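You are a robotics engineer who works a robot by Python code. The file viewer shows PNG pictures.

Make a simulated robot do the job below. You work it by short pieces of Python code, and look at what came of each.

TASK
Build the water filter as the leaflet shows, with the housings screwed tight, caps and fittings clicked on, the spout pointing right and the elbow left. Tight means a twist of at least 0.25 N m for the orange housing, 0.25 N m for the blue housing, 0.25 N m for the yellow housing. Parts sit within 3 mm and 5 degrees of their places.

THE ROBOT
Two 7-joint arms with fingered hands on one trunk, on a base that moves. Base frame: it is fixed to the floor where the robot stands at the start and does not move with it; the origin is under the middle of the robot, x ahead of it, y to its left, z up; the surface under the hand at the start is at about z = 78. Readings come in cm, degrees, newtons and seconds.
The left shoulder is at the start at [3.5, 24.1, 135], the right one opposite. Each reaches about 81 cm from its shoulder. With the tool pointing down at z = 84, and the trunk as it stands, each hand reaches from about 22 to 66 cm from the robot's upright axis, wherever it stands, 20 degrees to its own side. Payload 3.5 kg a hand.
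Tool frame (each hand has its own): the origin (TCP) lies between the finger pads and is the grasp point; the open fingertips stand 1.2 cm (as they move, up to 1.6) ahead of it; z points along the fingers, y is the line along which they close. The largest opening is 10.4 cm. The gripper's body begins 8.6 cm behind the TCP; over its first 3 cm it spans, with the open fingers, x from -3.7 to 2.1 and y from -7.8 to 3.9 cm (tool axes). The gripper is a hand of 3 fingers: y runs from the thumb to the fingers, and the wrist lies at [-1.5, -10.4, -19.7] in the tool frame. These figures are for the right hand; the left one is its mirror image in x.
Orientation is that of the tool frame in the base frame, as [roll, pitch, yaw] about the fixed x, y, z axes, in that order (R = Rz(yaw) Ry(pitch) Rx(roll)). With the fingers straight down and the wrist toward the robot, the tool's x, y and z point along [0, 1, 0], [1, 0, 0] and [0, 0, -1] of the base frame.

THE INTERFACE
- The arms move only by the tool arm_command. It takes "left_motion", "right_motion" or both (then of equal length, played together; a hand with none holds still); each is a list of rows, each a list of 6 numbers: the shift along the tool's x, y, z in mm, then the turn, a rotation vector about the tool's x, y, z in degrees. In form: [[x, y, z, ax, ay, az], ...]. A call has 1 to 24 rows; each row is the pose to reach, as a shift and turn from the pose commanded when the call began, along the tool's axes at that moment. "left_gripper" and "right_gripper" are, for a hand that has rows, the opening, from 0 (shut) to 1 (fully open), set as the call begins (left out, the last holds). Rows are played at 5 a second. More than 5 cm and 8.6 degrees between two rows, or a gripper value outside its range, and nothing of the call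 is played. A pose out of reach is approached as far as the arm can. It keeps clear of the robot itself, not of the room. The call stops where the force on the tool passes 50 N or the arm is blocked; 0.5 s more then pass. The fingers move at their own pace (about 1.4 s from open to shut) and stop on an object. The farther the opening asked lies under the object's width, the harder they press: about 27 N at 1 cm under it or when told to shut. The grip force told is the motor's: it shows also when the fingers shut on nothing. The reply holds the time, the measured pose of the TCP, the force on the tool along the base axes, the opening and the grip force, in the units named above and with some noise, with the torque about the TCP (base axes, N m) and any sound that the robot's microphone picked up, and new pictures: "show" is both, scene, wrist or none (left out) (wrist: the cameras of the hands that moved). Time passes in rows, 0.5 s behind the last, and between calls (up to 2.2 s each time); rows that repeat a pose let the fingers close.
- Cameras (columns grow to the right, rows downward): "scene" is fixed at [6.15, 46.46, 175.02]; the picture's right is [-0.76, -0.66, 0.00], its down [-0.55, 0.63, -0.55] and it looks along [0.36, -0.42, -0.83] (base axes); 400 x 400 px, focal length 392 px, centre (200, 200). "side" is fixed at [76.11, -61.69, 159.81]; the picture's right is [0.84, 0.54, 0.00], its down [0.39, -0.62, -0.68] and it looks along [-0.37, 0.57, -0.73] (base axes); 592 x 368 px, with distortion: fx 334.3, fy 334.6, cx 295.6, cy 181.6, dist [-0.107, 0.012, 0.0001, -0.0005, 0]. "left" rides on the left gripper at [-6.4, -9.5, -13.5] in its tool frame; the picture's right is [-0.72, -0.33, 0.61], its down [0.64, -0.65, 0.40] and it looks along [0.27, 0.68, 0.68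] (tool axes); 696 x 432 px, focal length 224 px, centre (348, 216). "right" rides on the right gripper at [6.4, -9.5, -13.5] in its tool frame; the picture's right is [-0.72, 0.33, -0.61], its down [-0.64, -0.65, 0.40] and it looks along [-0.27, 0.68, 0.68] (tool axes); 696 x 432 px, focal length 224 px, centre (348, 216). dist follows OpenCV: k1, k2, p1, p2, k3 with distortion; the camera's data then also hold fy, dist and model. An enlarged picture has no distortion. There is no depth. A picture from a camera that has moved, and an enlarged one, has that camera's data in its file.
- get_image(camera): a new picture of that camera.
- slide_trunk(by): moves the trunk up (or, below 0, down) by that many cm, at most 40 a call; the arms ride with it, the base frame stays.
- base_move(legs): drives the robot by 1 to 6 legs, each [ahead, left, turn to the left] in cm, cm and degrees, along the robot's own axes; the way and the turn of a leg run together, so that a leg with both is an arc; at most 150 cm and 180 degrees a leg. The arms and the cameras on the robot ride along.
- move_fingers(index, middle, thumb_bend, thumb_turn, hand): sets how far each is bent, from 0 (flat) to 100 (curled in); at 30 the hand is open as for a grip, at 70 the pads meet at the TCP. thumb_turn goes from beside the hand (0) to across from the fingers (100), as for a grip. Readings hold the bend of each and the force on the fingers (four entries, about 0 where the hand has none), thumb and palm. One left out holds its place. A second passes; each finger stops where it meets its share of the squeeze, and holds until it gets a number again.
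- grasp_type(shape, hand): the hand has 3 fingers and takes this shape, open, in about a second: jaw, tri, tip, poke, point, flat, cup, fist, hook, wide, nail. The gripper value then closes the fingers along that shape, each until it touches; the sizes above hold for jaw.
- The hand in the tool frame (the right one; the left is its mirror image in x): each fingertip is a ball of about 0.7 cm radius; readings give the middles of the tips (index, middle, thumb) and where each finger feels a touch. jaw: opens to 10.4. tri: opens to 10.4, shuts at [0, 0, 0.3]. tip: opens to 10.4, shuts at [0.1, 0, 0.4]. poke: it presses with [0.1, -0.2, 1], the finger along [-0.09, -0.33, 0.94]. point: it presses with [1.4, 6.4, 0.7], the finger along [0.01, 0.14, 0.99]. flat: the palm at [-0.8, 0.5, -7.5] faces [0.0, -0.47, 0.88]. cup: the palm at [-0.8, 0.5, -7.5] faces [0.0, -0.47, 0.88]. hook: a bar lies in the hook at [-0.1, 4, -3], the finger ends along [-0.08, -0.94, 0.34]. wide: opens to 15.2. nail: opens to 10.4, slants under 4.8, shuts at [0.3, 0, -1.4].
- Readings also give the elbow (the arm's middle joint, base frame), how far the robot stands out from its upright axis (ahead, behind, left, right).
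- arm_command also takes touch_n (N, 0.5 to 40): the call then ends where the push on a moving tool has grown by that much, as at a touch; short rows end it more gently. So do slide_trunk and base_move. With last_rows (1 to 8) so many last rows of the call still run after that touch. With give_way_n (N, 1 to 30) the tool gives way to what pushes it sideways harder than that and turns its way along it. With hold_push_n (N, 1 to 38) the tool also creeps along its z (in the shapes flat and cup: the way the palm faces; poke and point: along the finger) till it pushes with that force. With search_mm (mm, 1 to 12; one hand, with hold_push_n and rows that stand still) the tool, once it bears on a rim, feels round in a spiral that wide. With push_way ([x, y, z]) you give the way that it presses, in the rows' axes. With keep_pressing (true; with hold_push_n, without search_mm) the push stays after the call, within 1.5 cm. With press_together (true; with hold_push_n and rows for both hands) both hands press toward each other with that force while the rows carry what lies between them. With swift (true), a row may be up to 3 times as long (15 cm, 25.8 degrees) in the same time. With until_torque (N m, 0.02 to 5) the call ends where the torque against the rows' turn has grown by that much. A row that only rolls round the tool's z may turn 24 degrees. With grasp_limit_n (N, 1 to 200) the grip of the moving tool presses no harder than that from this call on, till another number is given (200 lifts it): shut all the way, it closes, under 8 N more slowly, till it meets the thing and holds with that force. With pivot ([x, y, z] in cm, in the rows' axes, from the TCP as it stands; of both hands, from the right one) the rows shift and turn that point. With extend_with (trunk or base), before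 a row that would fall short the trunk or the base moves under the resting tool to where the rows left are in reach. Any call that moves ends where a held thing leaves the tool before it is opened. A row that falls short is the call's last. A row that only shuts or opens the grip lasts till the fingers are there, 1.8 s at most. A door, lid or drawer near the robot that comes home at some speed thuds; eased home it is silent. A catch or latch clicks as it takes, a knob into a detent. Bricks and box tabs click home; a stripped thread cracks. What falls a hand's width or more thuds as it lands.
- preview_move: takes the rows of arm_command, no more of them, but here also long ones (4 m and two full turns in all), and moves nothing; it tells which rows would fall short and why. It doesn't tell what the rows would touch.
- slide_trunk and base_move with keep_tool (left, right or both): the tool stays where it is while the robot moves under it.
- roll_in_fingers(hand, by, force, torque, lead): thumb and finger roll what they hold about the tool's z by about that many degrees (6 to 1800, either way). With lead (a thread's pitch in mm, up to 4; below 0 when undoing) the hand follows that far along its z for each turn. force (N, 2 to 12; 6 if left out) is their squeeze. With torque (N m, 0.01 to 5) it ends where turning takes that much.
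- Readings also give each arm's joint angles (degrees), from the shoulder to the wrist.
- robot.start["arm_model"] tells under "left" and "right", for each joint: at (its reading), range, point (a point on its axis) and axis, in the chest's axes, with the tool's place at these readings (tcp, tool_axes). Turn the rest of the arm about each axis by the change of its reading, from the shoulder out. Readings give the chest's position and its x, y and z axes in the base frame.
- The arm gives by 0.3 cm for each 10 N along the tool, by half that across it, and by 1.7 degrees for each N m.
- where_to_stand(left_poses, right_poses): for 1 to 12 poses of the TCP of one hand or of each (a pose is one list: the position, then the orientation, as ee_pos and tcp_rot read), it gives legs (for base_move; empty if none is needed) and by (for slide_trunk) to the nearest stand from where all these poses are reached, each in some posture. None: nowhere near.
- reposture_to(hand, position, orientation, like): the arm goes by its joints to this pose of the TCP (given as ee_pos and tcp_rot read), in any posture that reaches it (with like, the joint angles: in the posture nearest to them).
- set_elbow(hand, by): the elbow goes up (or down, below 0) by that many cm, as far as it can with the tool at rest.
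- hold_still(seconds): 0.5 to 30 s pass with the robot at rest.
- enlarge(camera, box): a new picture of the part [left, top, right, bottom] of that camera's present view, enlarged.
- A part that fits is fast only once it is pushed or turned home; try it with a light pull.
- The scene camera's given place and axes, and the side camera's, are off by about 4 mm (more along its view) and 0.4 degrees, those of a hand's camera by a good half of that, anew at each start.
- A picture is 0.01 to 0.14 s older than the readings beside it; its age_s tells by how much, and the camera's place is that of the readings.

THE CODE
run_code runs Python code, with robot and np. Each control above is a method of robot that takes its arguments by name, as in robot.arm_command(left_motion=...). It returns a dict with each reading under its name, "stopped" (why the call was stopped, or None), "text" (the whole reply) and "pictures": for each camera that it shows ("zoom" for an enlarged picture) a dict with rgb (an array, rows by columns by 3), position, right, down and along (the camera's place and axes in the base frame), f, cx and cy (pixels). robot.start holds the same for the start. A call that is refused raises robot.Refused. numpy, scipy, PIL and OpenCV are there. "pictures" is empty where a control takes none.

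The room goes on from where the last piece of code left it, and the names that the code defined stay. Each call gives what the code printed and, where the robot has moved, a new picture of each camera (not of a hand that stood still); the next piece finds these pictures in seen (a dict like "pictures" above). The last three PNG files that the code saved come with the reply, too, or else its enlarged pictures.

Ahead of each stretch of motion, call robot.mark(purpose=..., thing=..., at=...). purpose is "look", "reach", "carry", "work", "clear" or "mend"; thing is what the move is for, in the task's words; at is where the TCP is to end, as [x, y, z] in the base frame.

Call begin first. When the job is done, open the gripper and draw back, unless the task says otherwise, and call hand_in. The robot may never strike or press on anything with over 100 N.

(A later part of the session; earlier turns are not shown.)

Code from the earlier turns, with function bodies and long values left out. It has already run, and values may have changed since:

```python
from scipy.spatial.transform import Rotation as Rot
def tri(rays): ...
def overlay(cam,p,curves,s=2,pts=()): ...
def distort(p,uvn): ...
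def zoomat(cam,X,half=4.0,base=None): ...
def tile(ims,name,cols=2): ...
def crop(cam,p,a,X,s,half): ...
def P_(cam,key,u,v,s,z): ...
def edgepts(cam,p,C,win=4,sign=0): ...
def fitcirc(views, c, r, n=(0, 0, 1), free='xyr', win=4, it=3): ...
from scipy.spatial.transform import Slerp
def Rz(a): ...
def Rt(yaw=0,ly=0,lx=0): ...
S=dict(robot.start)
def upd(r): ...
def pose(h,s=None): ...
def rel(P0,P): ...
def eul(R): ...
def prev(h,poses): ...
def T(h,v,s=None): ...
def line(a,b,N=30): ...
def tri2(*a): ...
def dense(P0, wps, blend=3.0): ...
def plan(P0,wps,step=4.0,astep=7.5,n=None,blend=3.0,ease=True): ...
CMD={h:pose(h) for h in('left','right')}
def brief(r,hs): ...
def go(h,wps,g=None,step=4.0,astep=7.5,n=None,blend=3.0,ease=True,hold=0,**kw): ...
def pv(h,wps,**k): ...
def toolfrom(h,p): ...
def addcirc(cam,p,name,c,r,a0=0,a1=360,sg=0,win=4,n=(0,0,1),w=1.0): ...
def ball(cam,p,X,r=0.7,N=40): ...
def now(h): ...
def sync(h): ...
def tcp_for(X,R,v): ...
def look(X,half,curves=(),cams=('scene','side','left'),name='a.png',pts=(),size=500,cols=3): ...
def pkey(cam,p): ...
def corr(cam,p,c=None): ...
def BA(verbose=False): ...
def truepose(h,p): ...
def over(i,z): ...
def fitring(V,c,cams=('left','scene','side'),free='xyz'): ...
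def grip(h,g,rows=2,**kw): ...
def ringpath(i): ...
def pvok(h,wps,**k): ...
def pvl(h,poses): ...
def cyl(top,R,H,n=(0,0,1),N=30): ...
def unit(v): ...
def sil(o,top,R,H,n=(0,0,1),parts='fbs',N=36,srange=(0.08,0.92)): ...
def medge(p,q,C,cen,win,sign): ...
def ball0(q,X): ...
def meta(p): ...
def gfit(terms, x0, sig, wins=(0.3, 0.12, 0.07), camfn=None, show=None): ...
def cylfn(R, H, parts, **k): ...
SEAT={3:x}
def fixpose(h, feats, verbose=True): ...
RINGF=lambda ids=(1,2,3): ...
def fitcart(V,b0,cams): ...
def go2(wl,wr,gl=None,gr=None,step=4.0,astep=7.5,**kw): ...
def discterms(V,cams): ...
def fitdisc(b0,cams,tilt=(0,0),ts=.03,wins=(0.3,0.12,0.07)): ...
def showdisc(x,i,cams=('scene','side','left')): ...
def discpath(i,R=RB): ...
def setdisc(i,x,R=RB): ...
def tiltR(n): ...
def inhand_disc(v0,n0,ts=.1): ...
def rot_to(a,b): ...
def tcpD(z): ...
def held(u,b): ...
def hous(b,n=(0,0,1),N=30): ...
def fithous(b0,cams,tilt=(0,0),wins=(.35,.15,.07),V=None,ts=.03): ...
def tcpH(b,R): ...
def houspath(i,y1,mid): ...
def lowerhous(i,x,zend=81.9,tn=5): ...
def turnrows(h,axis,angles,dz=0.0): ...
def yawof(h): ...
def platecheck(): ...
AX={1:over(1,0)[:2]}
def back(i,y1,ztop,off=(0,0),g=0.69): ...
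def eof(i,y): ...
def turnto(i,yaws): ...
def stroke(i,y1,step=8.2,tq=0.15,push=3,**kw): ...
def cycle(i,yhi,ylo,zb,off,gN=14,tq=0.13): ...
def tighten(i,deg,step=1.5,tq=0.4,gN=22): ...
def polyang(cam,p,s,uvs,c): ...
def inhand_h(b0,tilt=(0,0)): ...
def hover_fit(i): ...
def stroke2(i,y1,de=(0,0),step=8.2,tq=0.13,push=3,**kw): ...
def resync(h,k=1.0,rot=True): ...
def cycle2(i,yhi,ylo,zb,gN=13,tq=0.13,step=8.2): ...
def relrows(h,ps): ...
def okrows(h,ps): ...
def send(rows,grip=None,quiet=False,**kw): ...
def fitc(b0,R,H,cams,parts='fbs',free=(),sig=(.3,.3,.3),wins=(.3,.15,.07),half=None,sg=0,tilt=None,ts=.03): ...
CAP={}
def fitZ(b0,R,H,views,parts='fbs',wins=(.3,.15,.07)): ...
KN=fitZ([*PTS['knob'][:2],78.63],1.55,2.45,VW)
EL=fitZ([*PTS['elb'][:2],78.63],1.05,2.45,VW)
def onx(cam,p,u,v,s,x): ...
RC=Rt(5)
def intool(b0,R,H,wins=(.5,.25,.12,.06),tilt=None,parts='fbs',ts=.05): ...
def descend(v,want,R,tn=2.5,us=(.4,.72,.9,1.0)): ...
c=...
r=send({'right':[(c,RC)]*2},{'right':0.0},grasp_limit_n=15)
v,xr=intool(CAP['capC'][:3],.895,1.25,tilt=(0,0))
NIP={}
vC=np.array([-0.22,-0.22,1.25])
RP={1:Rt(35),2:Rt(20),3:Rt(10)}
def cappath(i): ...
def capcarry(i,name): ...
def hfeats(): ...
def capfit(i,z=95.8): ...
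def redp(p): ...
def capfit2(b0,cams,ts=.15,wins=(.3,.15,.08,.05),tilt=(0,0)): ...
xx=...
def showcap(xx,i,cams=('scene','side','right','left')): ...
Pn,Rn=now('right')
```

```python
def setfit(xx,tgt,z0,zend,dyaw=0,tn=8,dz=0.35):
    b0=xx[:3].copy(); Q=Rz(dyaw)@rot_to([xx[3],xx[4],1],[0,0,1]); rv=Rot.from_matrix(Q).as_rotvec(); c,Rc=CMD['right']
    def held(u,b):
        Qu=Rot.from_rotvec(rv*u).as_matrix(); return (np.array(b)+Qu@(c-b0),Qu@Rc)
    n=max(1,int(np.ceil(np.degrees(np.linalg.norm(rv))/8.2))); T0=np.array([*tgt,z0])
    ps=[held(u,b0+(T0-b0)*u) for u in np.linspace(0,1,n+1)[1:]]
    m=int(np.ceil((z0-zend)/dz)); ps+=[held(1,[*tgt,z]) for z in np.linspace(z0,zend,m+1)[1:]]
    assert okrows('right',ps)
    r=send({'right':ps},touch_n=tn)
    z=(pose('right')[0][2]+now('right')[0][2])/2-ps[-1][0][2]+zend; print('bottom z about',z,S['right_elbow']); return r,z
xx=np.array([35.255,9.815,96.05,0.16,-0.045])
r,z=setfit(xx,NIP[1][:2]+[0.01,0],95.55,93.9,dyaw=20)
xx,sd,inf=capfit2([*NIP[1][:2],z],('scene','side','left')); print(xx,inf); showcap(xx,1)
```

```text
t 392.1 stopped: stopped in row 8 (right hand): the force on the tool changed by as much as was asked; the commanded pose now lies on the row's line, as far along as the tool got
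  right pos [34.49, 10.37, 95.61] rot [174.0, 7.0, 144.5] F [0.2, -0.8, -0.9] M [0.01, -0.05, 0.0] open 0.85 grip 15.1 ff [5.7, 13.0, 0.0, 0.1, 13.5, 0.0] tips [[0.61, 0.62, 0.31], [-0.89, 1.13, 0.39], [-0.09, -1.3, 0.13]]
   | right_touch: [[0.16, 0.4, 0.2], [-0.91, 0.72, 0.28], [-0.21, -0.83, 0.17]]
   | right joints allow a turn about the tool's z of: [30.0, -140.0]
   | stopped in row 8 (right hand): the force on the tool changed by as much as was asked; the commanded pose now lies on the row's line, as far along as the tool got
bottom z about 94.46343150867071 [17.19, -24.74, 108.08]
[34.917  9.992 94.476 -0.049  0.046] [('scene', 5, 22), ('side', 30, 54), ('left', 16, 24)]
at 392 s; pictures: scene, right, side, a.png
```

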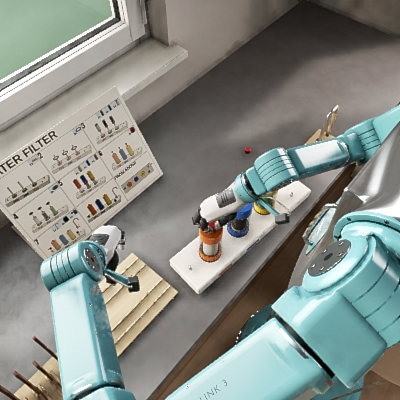

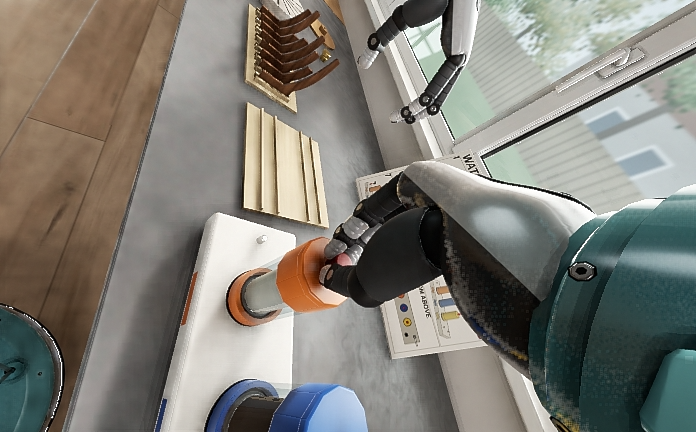

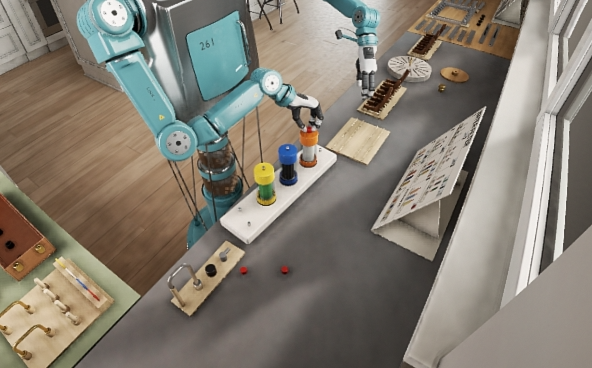

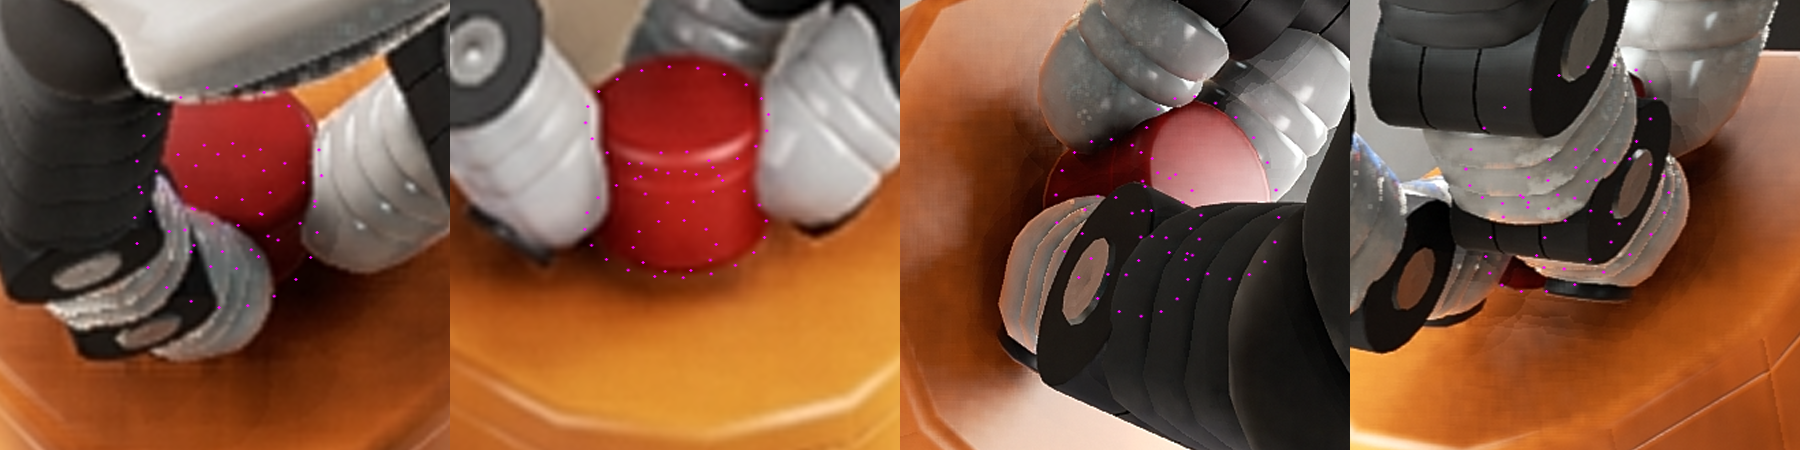

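```python
def presstop(xy,ztop,R,force=15,rows=9,name=''):
    resync('right',0.7); c,Rc=CMD['right']
    P=np.array([*xy,ztop+1.65])-R@np.array([-0.25,0.17,0])
    robot.mark(purpose='work',thing=name,at=list(map(float,P-[0,0,.7])))
    ang=np.degrees(Rot.from_matrix(Rc.T@R).magnitude())
    sl=Slerp([0,1],Rot.from_matrix([Rc,R]))
    ps=[(c,Rc),(c+(P-c)*[.3,.3,.6],sl(.45).as_matrix()),(P,R)]
    assert okrows('right',ps)
    send({'right':ps},{'right':min(1,(S['right_opening']+2.0)/10.4)},quiet=True)
    r=send({'right':[(P,R)]*rows},{'right':0.0},hold_push_n=force,grasp_limit_n=20)
    return r
r=presstop(NIP[1][:2],95.85,Rt(55),name='first red cap')
xx,sd,inf=capfit2([*NIP[1][:2],94.3],('scene','side','left'),ts=.01); print(xx,inf); showcap(xx,1)
```

```text
t 397.5 stopped: None
  right pos [34.74, 10.23, 96.76] rot [179.4, 0.0, 144.9] F [-0.7, 0.2, 14.9] M [0.06, 0.01, -0.02] open 0.0 grip 5.7 ff [20.5, 0.0, 0.0, 0.0, 0.0, 0.0] tips [[0.53, 0.24, 0.32], [-1.0, -0.02, 0.26], [-0.12, -0.58, 0.33]]
   | left_mean force: [-0.04, 0.0, 0.0]
   | right_mean force: [0.01, 0.31, 11.32]
   | right_touch: [[0.16, 0.17, 0.87], -, -]
   | right joints allow a turn about the tool's z of: [40.0, -120.0]
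   | heard: snap
[35.021  9.846 94.084  0.005 -0.   ] [('scene', 37, 51), ('side', 19, 60), ('left', 73, 79)]
at 398 s; pictures: scene, right, side, a.png
```

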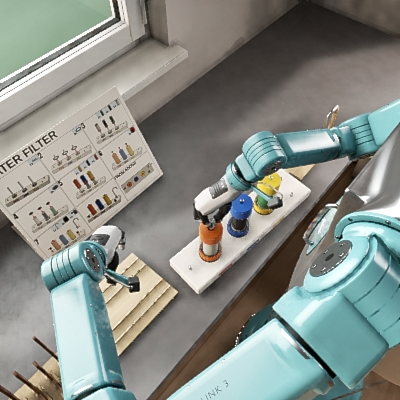

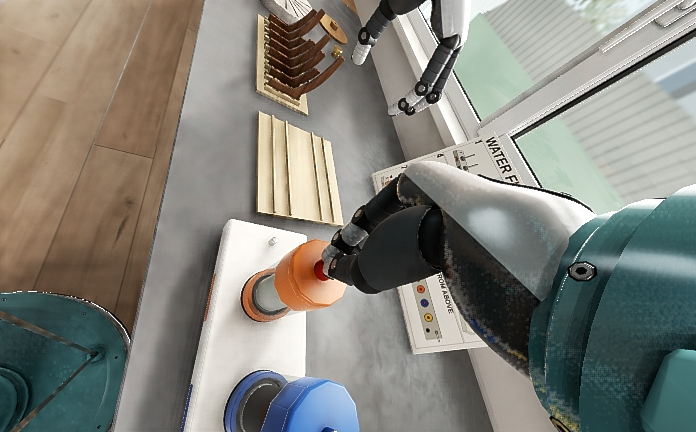

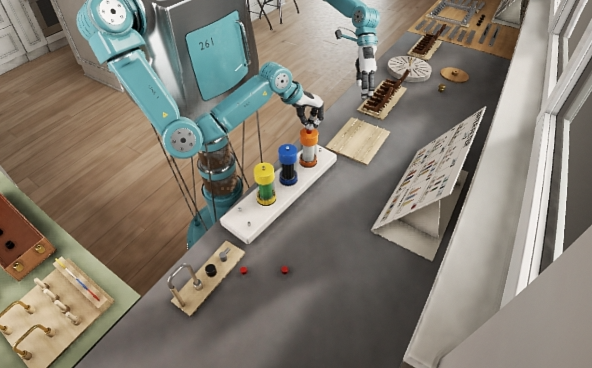

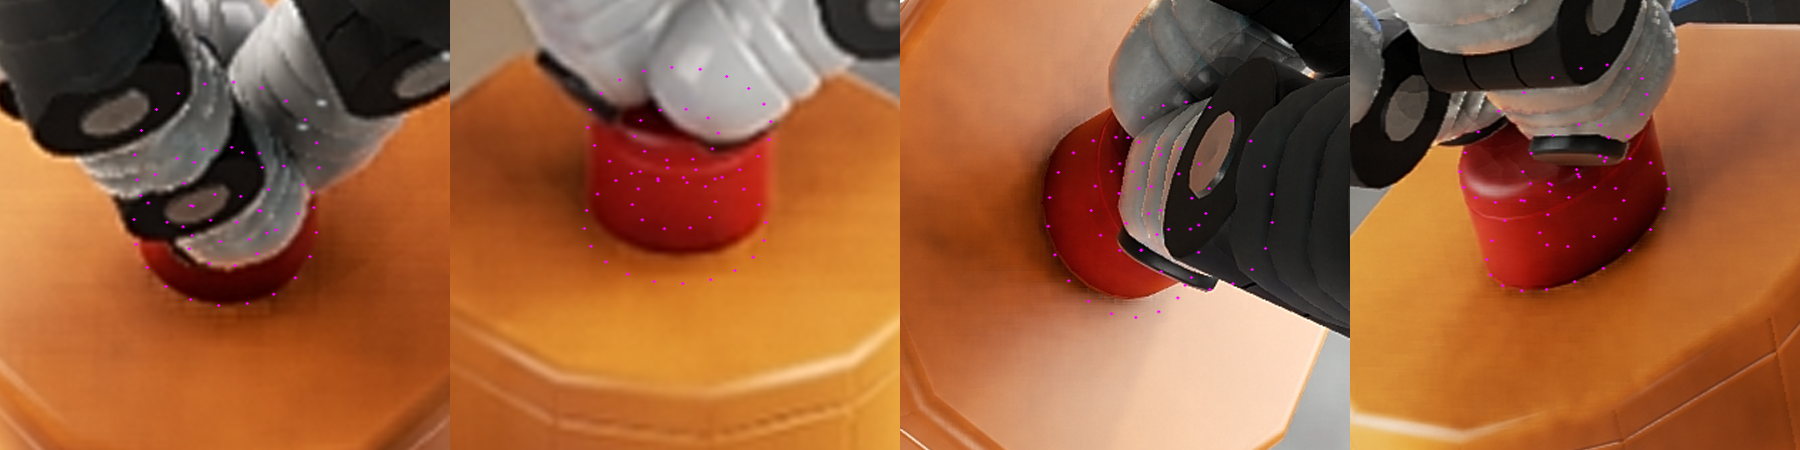

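```python
import inspect
print(resync('right',0.7))
c,Rc=CMD['right']
RA=Rt(15)
hov=tcp_for([*CAP['capA'][:2],82.0],RA,[-0.2,-0.1,0])
wps=[(c+[0,0,4.5],Rc,2),(np.array([45,-13,99.5]),Rt(30),6),(hov+[0,0,5],RA,3),(hov,RA)]
ps=plan(CMD['right'],wps); print(len(ps),okrows('right',ps))
if okrows('right',ps):
    robot.mark(purpose='reach',thing='red cap',at=list(map(float,hov-[0,0,2.7])))
    send({'right':ps[:2]},quiet=True) if False else None
    send({'right':ps},{'right':0.28})
    print(resync('right'),S['right_elbow'])
    v,xr=intool(CAP['capA'][:3],.895,1.25)
    look(CAP['capA'][:3],3,cyl(xr[:3]+[0,0,1.25],.895,1.25,N=20),cams=('right','side'))
```

```text
(array([0.06, 0.22, 0.  ]), array([ 0.5 , -0.36, -0.1 ]))
15 True
t 401.1 stopped: None
  right pos [50.18, -26.61, 81.35] rot [-179.9, 0.3, 105.0] F [-0.6, 0.6, 0.4] M [0.0, 0.0, 0.0] open 2.91 grip 0.2 ff [0.0, 0.0, 0.0, 0.1, 0.0, 0.0] tips [[0.54, 2.08, 0.36], [-1.09, 2.11, 0.45], [0.05, -2.29, 0.33]]
   | right joints allow a turn about the tool's z of: [110.0, -60.0]
(array([ 0.06, -0.15, -0.66]), array([-0.38,  0.01, -0.02])) [14.86, -37.24, 109.92]
bottom in tool [0.093 0.021 3.488] sd [0.038 0.013 0.059] [('right', 64, 72)]
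at 401 s; pictures: scene, right, side, a.png
```

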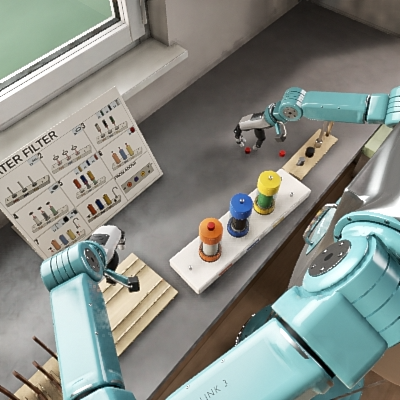

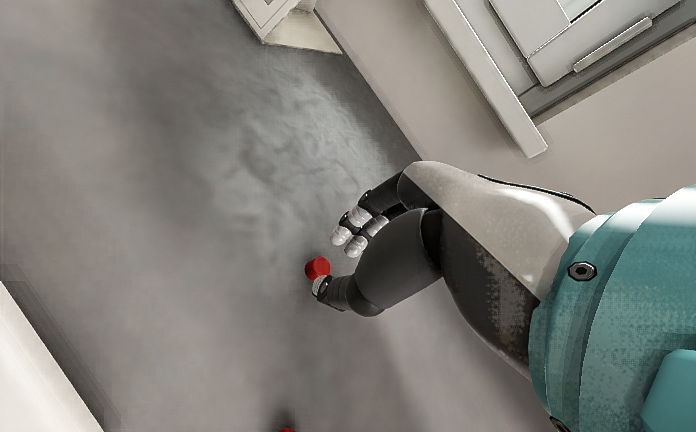

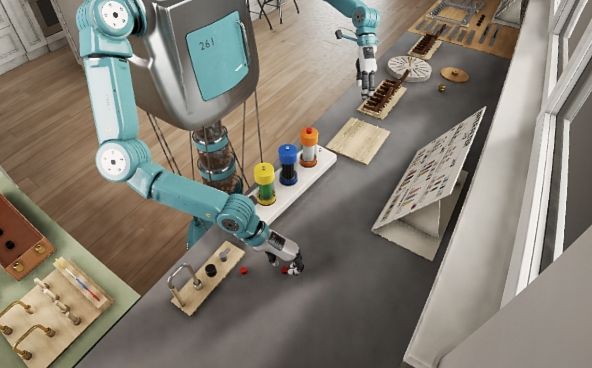

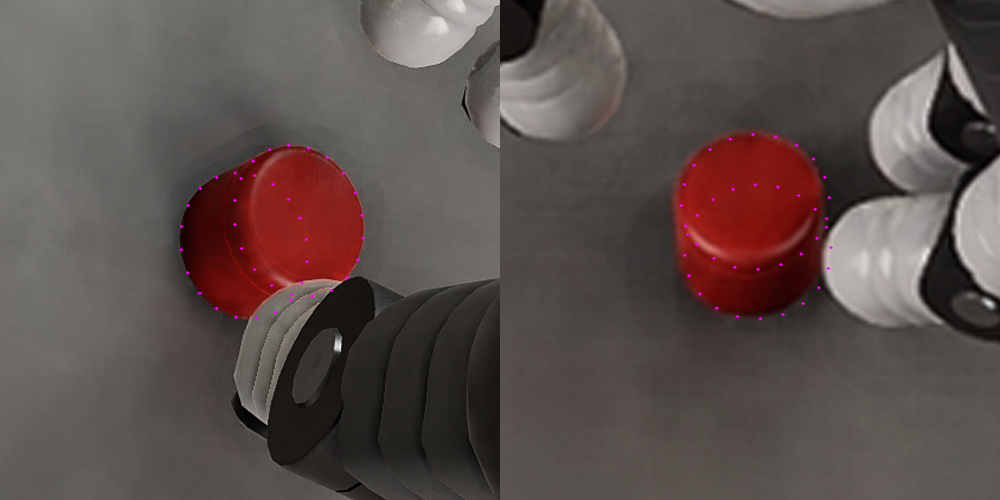

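```python
r=descend(v,[-0.2,-0.1,1.33],RA)
r=grip('right',0.0,2,grasp_limit_n=8)
print(resync('right',0.5))
Pn,Rn=now('right'); b=Pn+Rn@np.array([-0.2,-0.1,1.33])
v,xr=intool(b,.895,1.25,tilt=(0,0))
print(xr)
n=unit([xr[3],xr[4],1])
look(xr[:3],2.5,cyl(xr[:3]+1.25*n,.895,1.25,n,N=20),cams=('right','side'))
```

```text
t 402.5 stopped: None
  right pos [50.1, -26.4, 79.22] rot [-179.8, 0.3, 105.0] F [0.5, -0.3, 0.8] M [0.0, 0.02, -0.02] open 2.91 grip 0.1 ff [0.5, 0.1, 0.0, 0.1, 0.0, 0.0] tips [[0.54, 2.08, 0.36], [-1.09, 2.11, 0.45], [0.05, -2.29, 0.33]]
   | right_touch: [[0.92, 2.21, 1.18], -, -]
   | right joints allow a turn about the tool's z of: [100.0, -50.0]
t 404.4 stopped: None
  right pos [50.12, -26.38, 79.26] rot [-179.8, -0.1, 104.9] F [-0.2, -0.2, -0.3] M [0.03, -0.04, -0.02] open 0.9 grip 5.9 ff [3.4, 2.3, 0.0, 0.0, 4.6, 0.0] tips [[0.56, 0.87, 0.42], [-1.07, 1.18, 0.41], [-0.04, -1.47, 0.23]]
   | left_mean force: [-0.06, 0.03, 0.11]
   | right_mean force: [0.09, 0.11, 0.27]
   | right_touch: [[0.28, 0.45, 0.23], [-0.75, 0.75, 0.43], [-0.16, -0.9, 0.26]]
   | right joints allow a turn about the tool's z of: [100.0, -50.0]
(array([-0.07, -0.04,  0.07]), array([ 0.  ,  0.23, -0.06]))
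bottom in tool [-0.283  0.165  1.389] sd [0.085 0.033 0.108 0.047 0.027] [('right', 25, 51)]
[ 50.314 -26.671  77.855  -0.006   0.055]
at 404 s; pictures: scene, right, side, a.png
```

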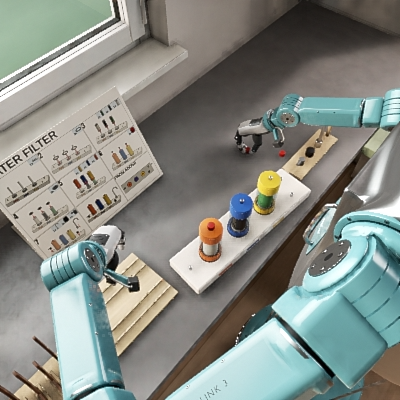

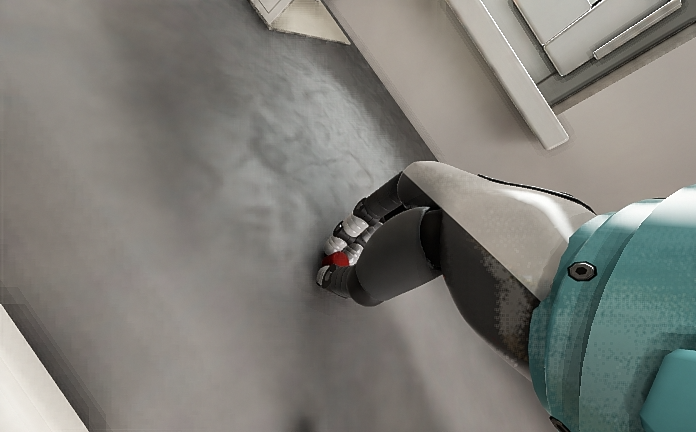

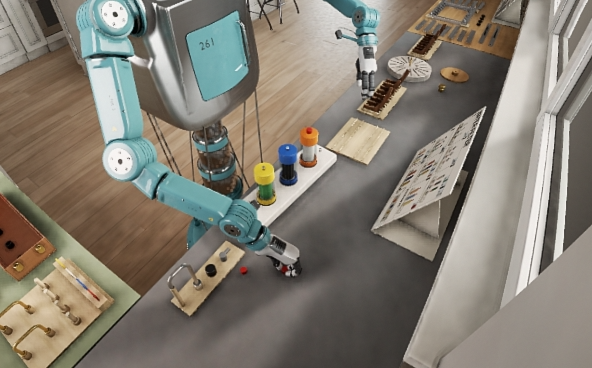

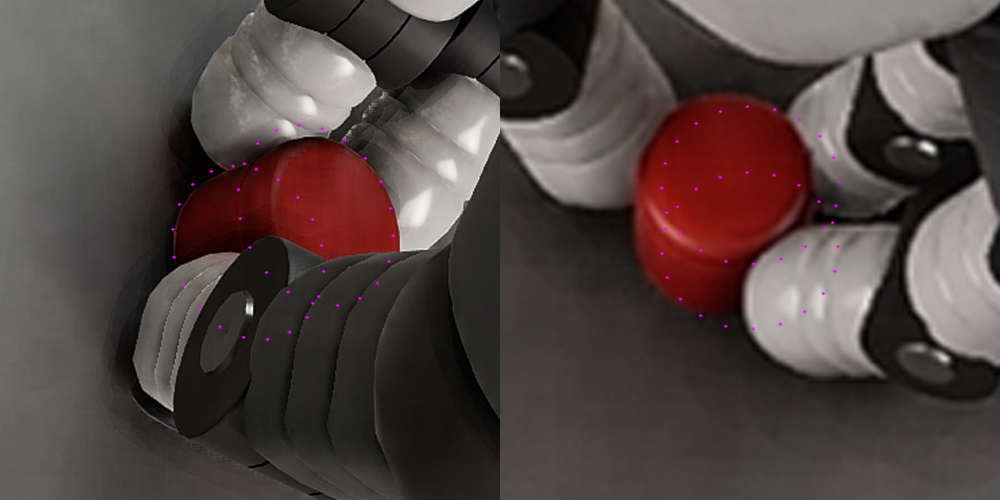

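```python
vC=np.array([-0.28,-0.08,1.3])
capcarry(2,'red cap to the blue housing')
print(S['right_joint angles'])
tp=fixpose('right',hfeats())
b0=tp[0]+tp[1]@vC
xx,sd,inf=capfit2(b0,('right','side','scene','left'))
print(xx,sd,inf, 'in tool',tp[1].T@(xx[:3]-tp[0]),NIP[2])
showcap(xx,2)
```

```text
t 406.3 stopped: stopped in row 8 (right hand): the held thing left the tool; the commanded pose is now the measured one
  right pos [44.86, -16.8, 95.49] rot [179.8, -0.1, 107.2] F [-0.6, 0.5, 0.3] M [0.0, -0.02, -0.04] open 0.03 grip 0.0 ff [0.0, 0.0, 0.0, 0.0, 0.0, 0.1] tips [[0.65, 0.39, 0.42], [-1.11, 0.61, 0.49], [-0.01, -0.85, 0.32]]
   | right joints allow a turn about the tool's z of: [90.0, -200.0]
   | heard: thud
   | stopped in row 8 (right hand): the held thing left the tool; the commanded pose is now the measured one
(array([ 0.16, -0.07, -0.03]), array([-0.04, -0.05, -0.02])) [13.69, -38.32, 110.37]
[19.5, 31.5, -34.9, 111.6, 21.2, -71.1, 25.4]
cam offset [-0.101 -0.067  0.076  0.005 -0.024 -0.013] sd [0.033 0.02  0.027] [(30, 30), (11, 19), (31, 31), (36, 36)] tcp-cmd [-0.126 -0.055  0.024] rot [-0.096 -0.036 -0.066]
[ 44.715 -17.099  94.088   0.01    0.038] [0.034 0.044 0.016 0.054 0.063] [('right', 0, 0), ('side', 19, 31), ('scene', 3, 3), ('left', 1, 1)] in tool [-0.238 -0.076  1.378] [33.847 -0.468 94.271]
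at 407 s; pictures: scene, right, side, a.png
```

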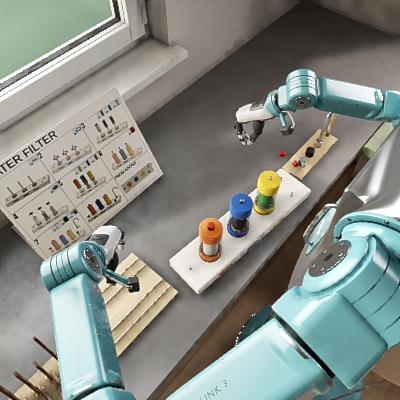

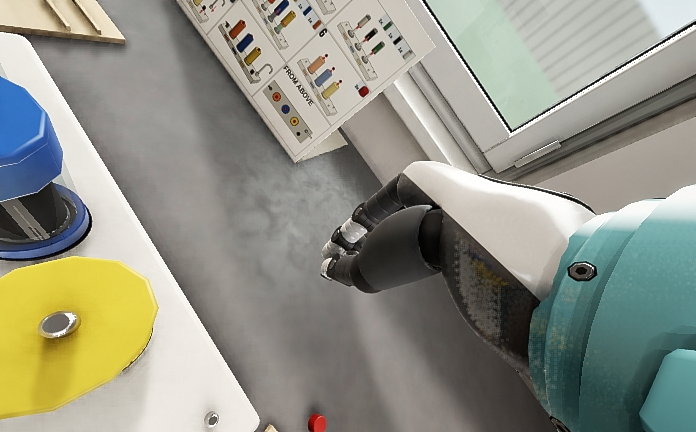

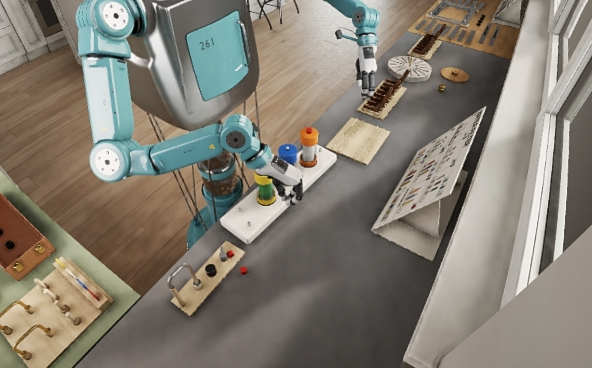

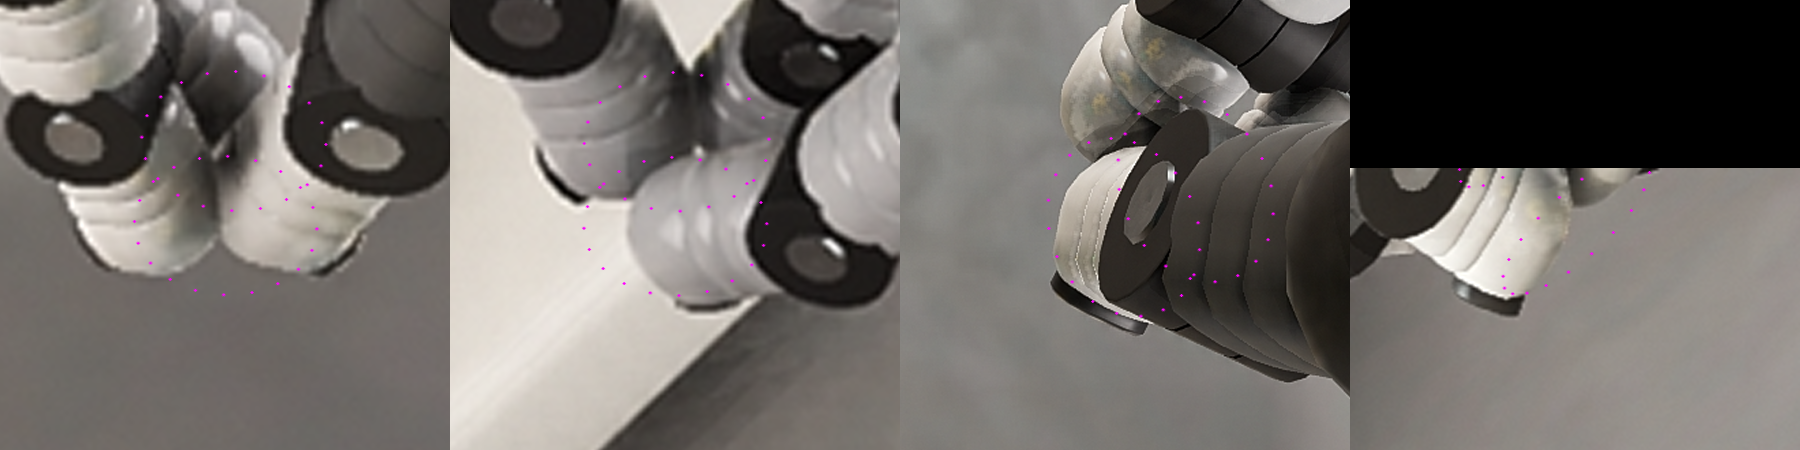

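```python
o=look(np.array([35.5,-33,79.5]),6,cyl(EL[0][:3]+[0,0,2.35],.96,2.35,N=20)+cyl(KN[0][:3]+[0,0,2.3],1.38,2.3,N=20)+cyl(CAP['capB'][:3]+[0,0,1.2],.9,1.2,N=20),cams=('scene','side'),size=900)
```

```text
at 407 s; pictures: a.png
```

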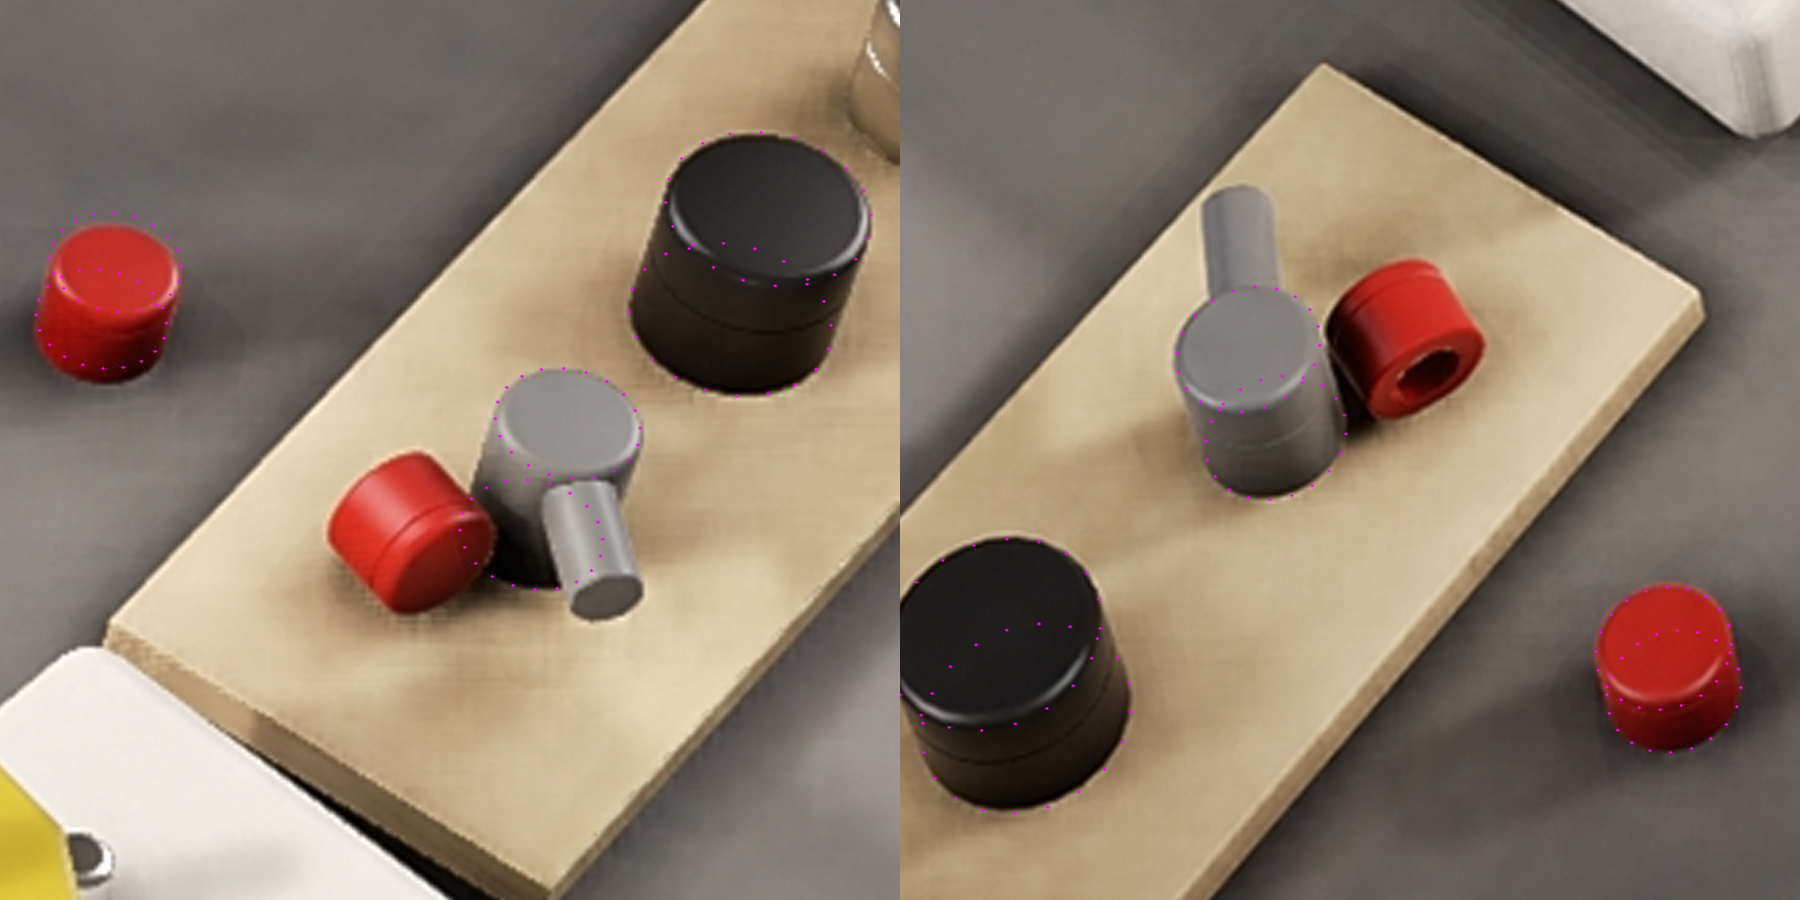

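```python
X0=np.array([35.0,-31.3,79.6])
V={c:zoomat(c,X0,3.0) for c in('scene','side')}
def fn(x,o):
    n=np.array([np.cos(x[3]),np.sin(x[3]),0]); t=x[:3]+.625*n
    return sil(o,t,.895,1.25,n,'fbs',N=24,srange=(.15,.85)),x[:3]
xl,sd,inf=gfit([(c,redp(V[c]),fn,-1) for c in V],[*X0,np.radians(175)],[.5,.5,.1,.3],wins=(.6,.4,.25,.12,.06))
print(xl,np.degrees(xl[3]),sd,inf)
n=np.array([np.cos(xl[3]),np.sin(xl[3]),0])
cur=cyl(xl[:3]+.625*n,.895,1.25,n,N=30)
for az in (140,):
    d=np.array([np.cos(np.radians(az)),np.sin(np.radians(az)),0]); cur+=cyl(np.array([34.1,-33.12,80.6])+2.5*d,.45,1.6,d,N=20)
look(X0,3.5,cur,cams=('scene','side'),size=900)
```

```text
[ 35.106 -31.332  79.605   2.769] 158.63661720089402 [0.009 0.006 0.009 0.011] [('scene', 60, 84), ('side', 37, 54)]
at 407 s; pictures: a.png
```

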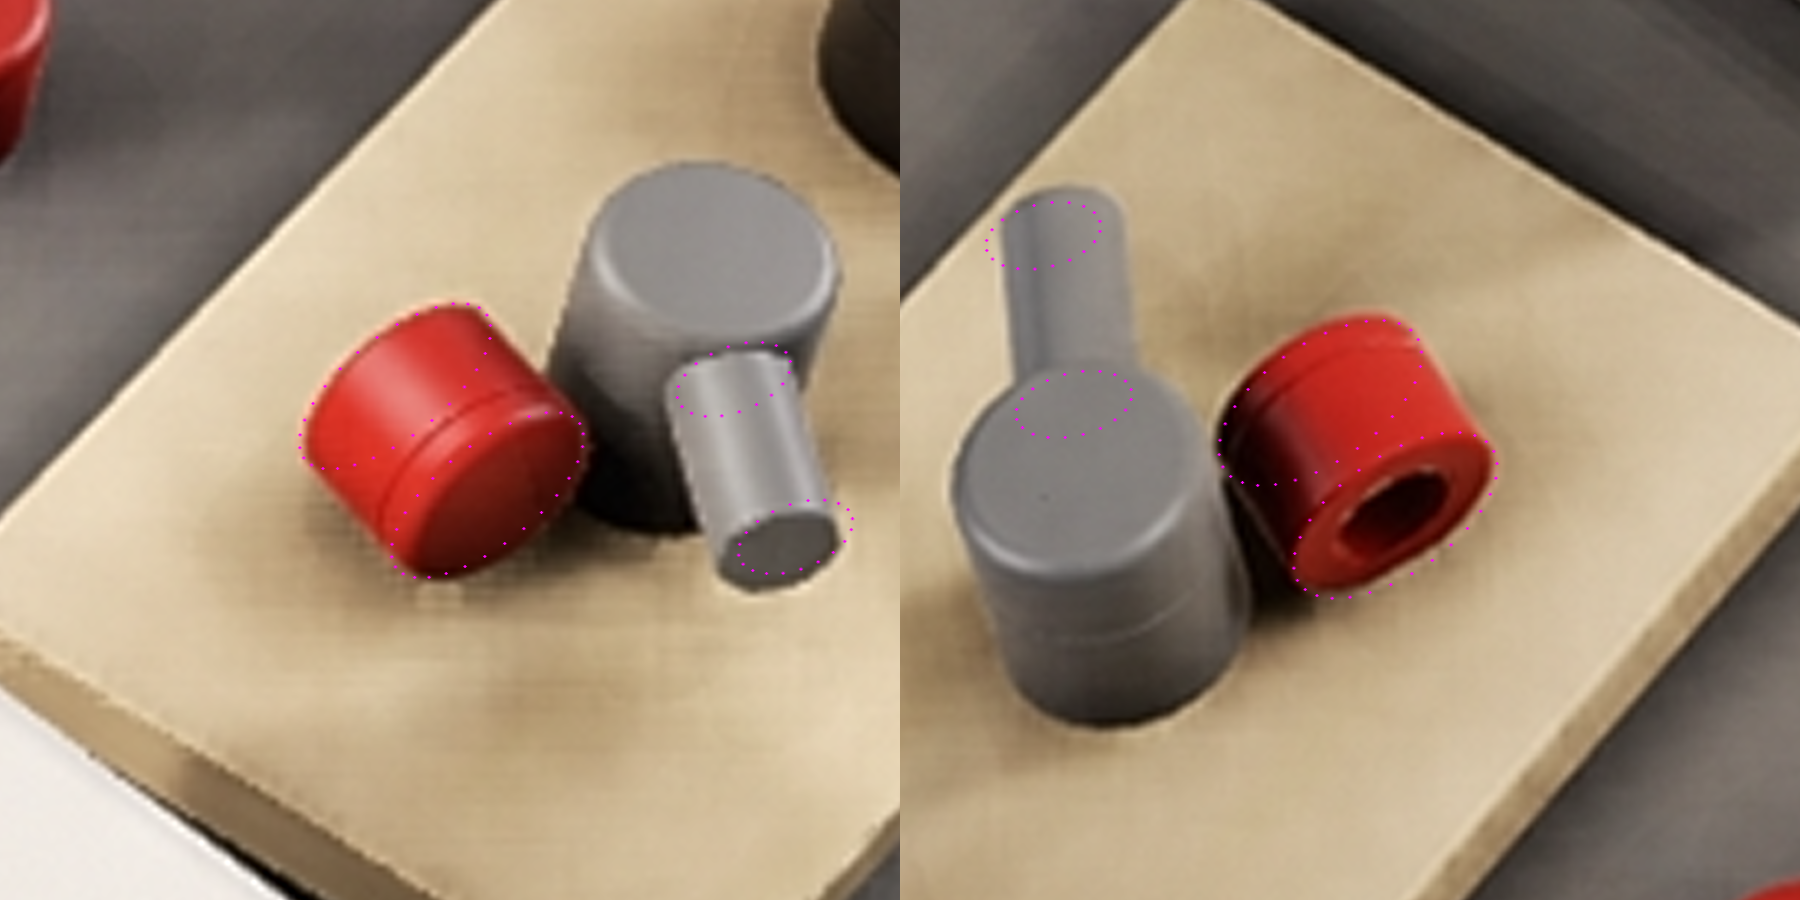

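```python
xb,sd,inf=capfit2([40.85,-32.85,77.98],('scene','side'),ts=.001); print(xb,sd,inf)
c,Rc=CMD['right']
RB=Rt(8)
hov=tcp_for([*xb[:2],81.7],RB,[-0.2,0.0,0])
wps=[(hov+[0.5,1.5,5],RB,3),(hov,RB)]
ps=plan(CMD['right'],wps); print(len(ps),okrows('right',ps))
if okrows('right',ps):
    robot.mark(purpose='reach',thing='red cap for the blue housing',at=list(map(float,hov-[0,0,2.5])))
    send({'right':ps},{'right':0.26})
    print(resync('right'),S['right_elbow'],S['right_joint angles'])
    x2,sd,inf=capfit2(xb[:3],('right',),ts=.001); Pn,Rn=now('right'); v=Rn.T@(x2[:3]-Pn); print(x2,sd,inf,v)
    look(xb[:3],4,cyl(x2[:3]+[0,0,1.25],.895,1.25,N=20),cams=('right','side','scene'),size=600)
```

```text
[ 40.862 -32.815  77.925  -0.     -0.   ] [0.005 0.006 0.01  0.001 0.001] [('scene', 47, 57), ('side', 47, 54)]
7 True
t 408.5 stopped: None
  right pos [40.7, -32.67, 81.64] rot [179.9, -0.3, 97.9] F [-0.1, -0.3, 0.0] M [0.04, -0.01, 0.01] open 2.67 grip 0.1 ff [0.0, 0.1, 0.0, 0.1, 0.1, 0.0] tips [[0.6, 2.07, 0.41], [-1.06, 2.02, 0.39], [0.0, -2.17, 0.33]]
   | right joints allow a turn about the tool's z of: [180.0, -20.0]
(array([-0.19, -0.03, -0.13]), array([ 0.33, -0.08, -0.07])) [5.79, -43.55, 111.77] [1.7, 42.6, -27.0, 91.5, 25.4, -37.0, 21.9]
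[ 40.672 -32.702  78.041  -0.      0.   ] [0.047 0.019 0.072 0.001 0.001] [('right', 63, 63)] [-0.11   0.058  3.455]
at 408 s; pictures: scene, right, side, a.png
```

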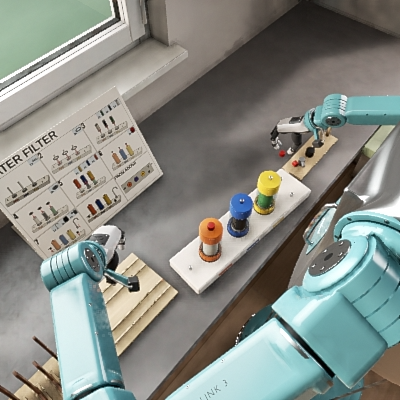

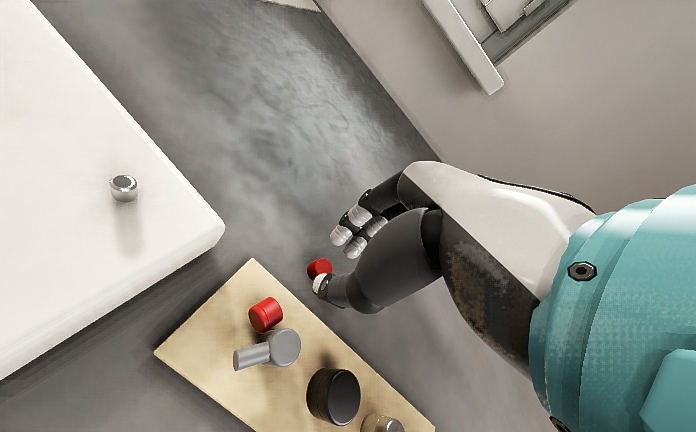

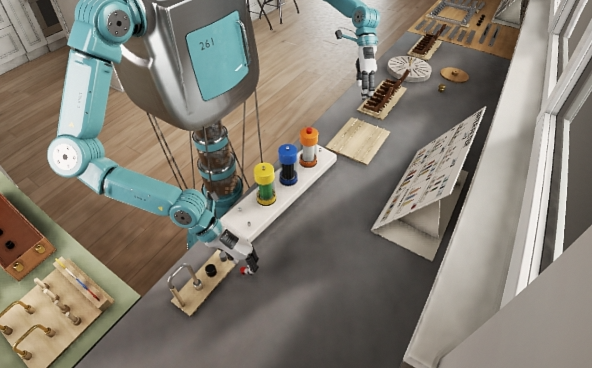

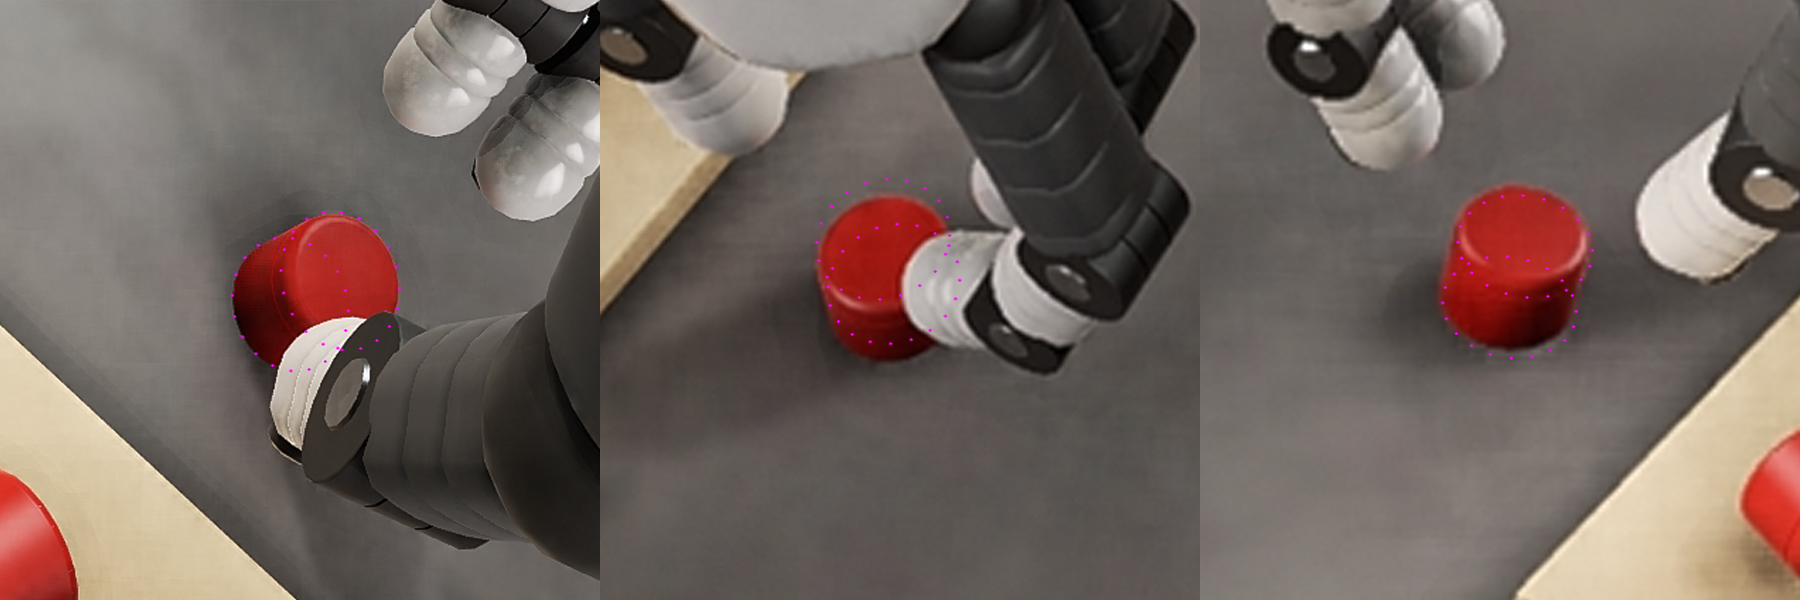

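```python
r=descend([-0.16,0.14,3.58],[-0.13,0.04,1.22],RB,tn=2.0)
r=grip('right',0.10,2,grasp_limit_n=9)
def c3(tips):
    A,B,C=[np.array(t[:2]) for t in tips]; p=np.linalg.solve(2*np.array([B-A,C-A]),[B@B-A@A,C@C-A@A]); return p,np.linalg.norm(p-A)
print(c3(S['right_fingertips']),S['right_bend'],now('right')[0])
```

```text
t 409.9 stopped: None
  right pos [40.82, -32.7, 79.55] rot [-179.9, 0.4, 97.9] F [-0.1, -0.4, 0.1] M [0.04, 0.01, 0.03] open 2.67 grip 0.1 ff [0.0, 0.0, 0.0, 0.0, 0.0, 0.1] tips [[0.6, 2.07, 0.41], [-1.06, 2.02, 0.39], [0.0, -2.17, 0.33]]
   | right joints allow a turn about the tool's z of: [160.0, -20.0]
t 411.6 stopped: None
  right pos [40.85, -32.68, 79.5] rot [180.0, 0.4, 97.9] F [0.7, -0.5, 0.7] M [0.01, -0.06, -0.01] open 1.3 grip 8.3 ff [4.0, 3.6, 0.0, 0.0, 6.3, 0.0] tips [[0.59, 1.42, 0.38], [-1.16, 1.16, 0.34], [-0.01, -1.24, 0.3]]
   | left_mean force: [0.05, -0.13, -0.11]
   | right_mean force: [0.04, -0.08, 0.21]
   | right_touch: [[0.35, 0.9, 0.37], [-0.7, 0.92, 0.36], [-0.06, -0.69, 0.32]]
   | right joints allow a turn about the tool's z of: [160.0, -20.0]
(array([-0.12 ,  0.183]), np.float64(1.4268700375193601)) [66.0, 66.0, 65.0, 100.0] [ 40.721 -32.673  79.337]
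at 412 s; pictures: scene, right, side
```

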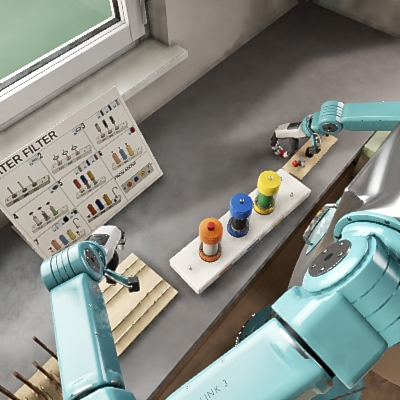

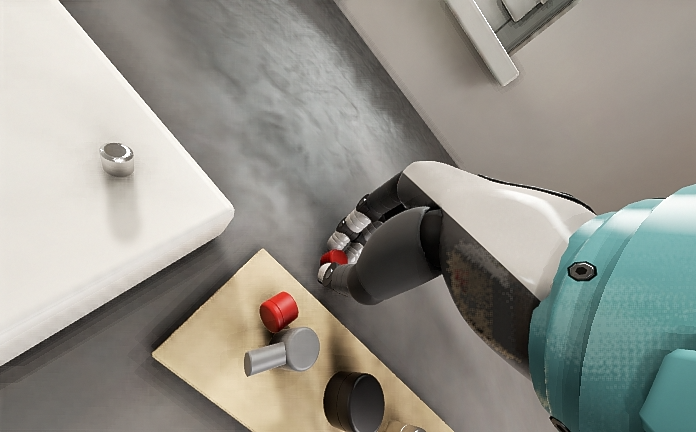

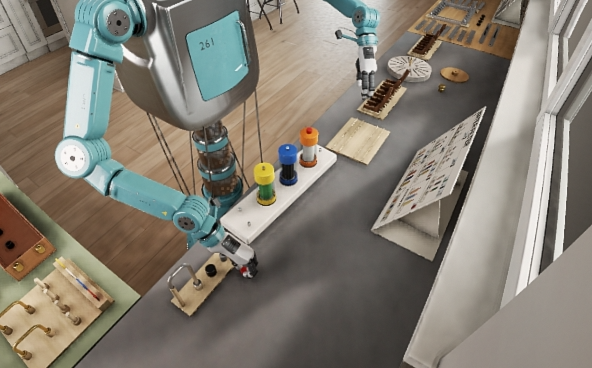

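```python
Pn,Rn=now('right'); print(Pn,CMD['right'][0])
def capin(b,tilt=True,wins=(.3,.15,.08,.05),cen=None):
    # cap pose in the tool frame from the hand camera, with the axis held near the circle through the three tips
    Pn,Rn=now('right'); V=zoomat('right',Pn+Rn@(np.array(b)-[0,0,.6]),2.2); Vr=redp(V)
    def fn(x,o):
        n=Rn@unit([x[3],x[4],-1]); m=Pn+Rn@np.array([x[0],x[1],.35]); t=m+n*(.35-x[2]); return sil(o,t,.895,1.25,n,'fbs',N=24,srange=(.15,.85)),t-n*.62
    return gfit([('right',Vr,fn,-1)],[b[0],b[1],b[2]-1.25,0,0],[.015,.015,.3,.1 if tilt else .001,.1 if tilt else .001],wins=wins),fn
cc,_=c3(S['right_fingertips'])
(x,sd,inf),fn=capin([*cc,1.35],tilt=False); print('axis xy, top z in tool, tilt',x,sd,inf)
x2,sd,inf=capfit2(xb[:3],('scene','side'),ts=.001); print(x2,sd,inf)
t=Pn+Rn@np.array([x[0],x[1],x[2]])
look(xb[:3]+[0,0,1],2.5,cyl(t,.895,1.25,N=20),cams=('right','side','scene'),size=600)
```

```text
[ 40.721 -32.673  79.337] [ 40.754 -32.642  79.207]
axis xy, top z in tool, tilt [-0.093  0.195  0.106 -0.    -0.   ] [0.009 0.013 0.022 0.001 0.001] [('right', 45, 45)]
[ 40.766 -32.827  78.11    0.      0.   ] [0.009 0.009 0.018 0.001 0.001] [('scene', 27, 46), ('side', 46, 65)]
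at 412 s; pictures: a.png
```

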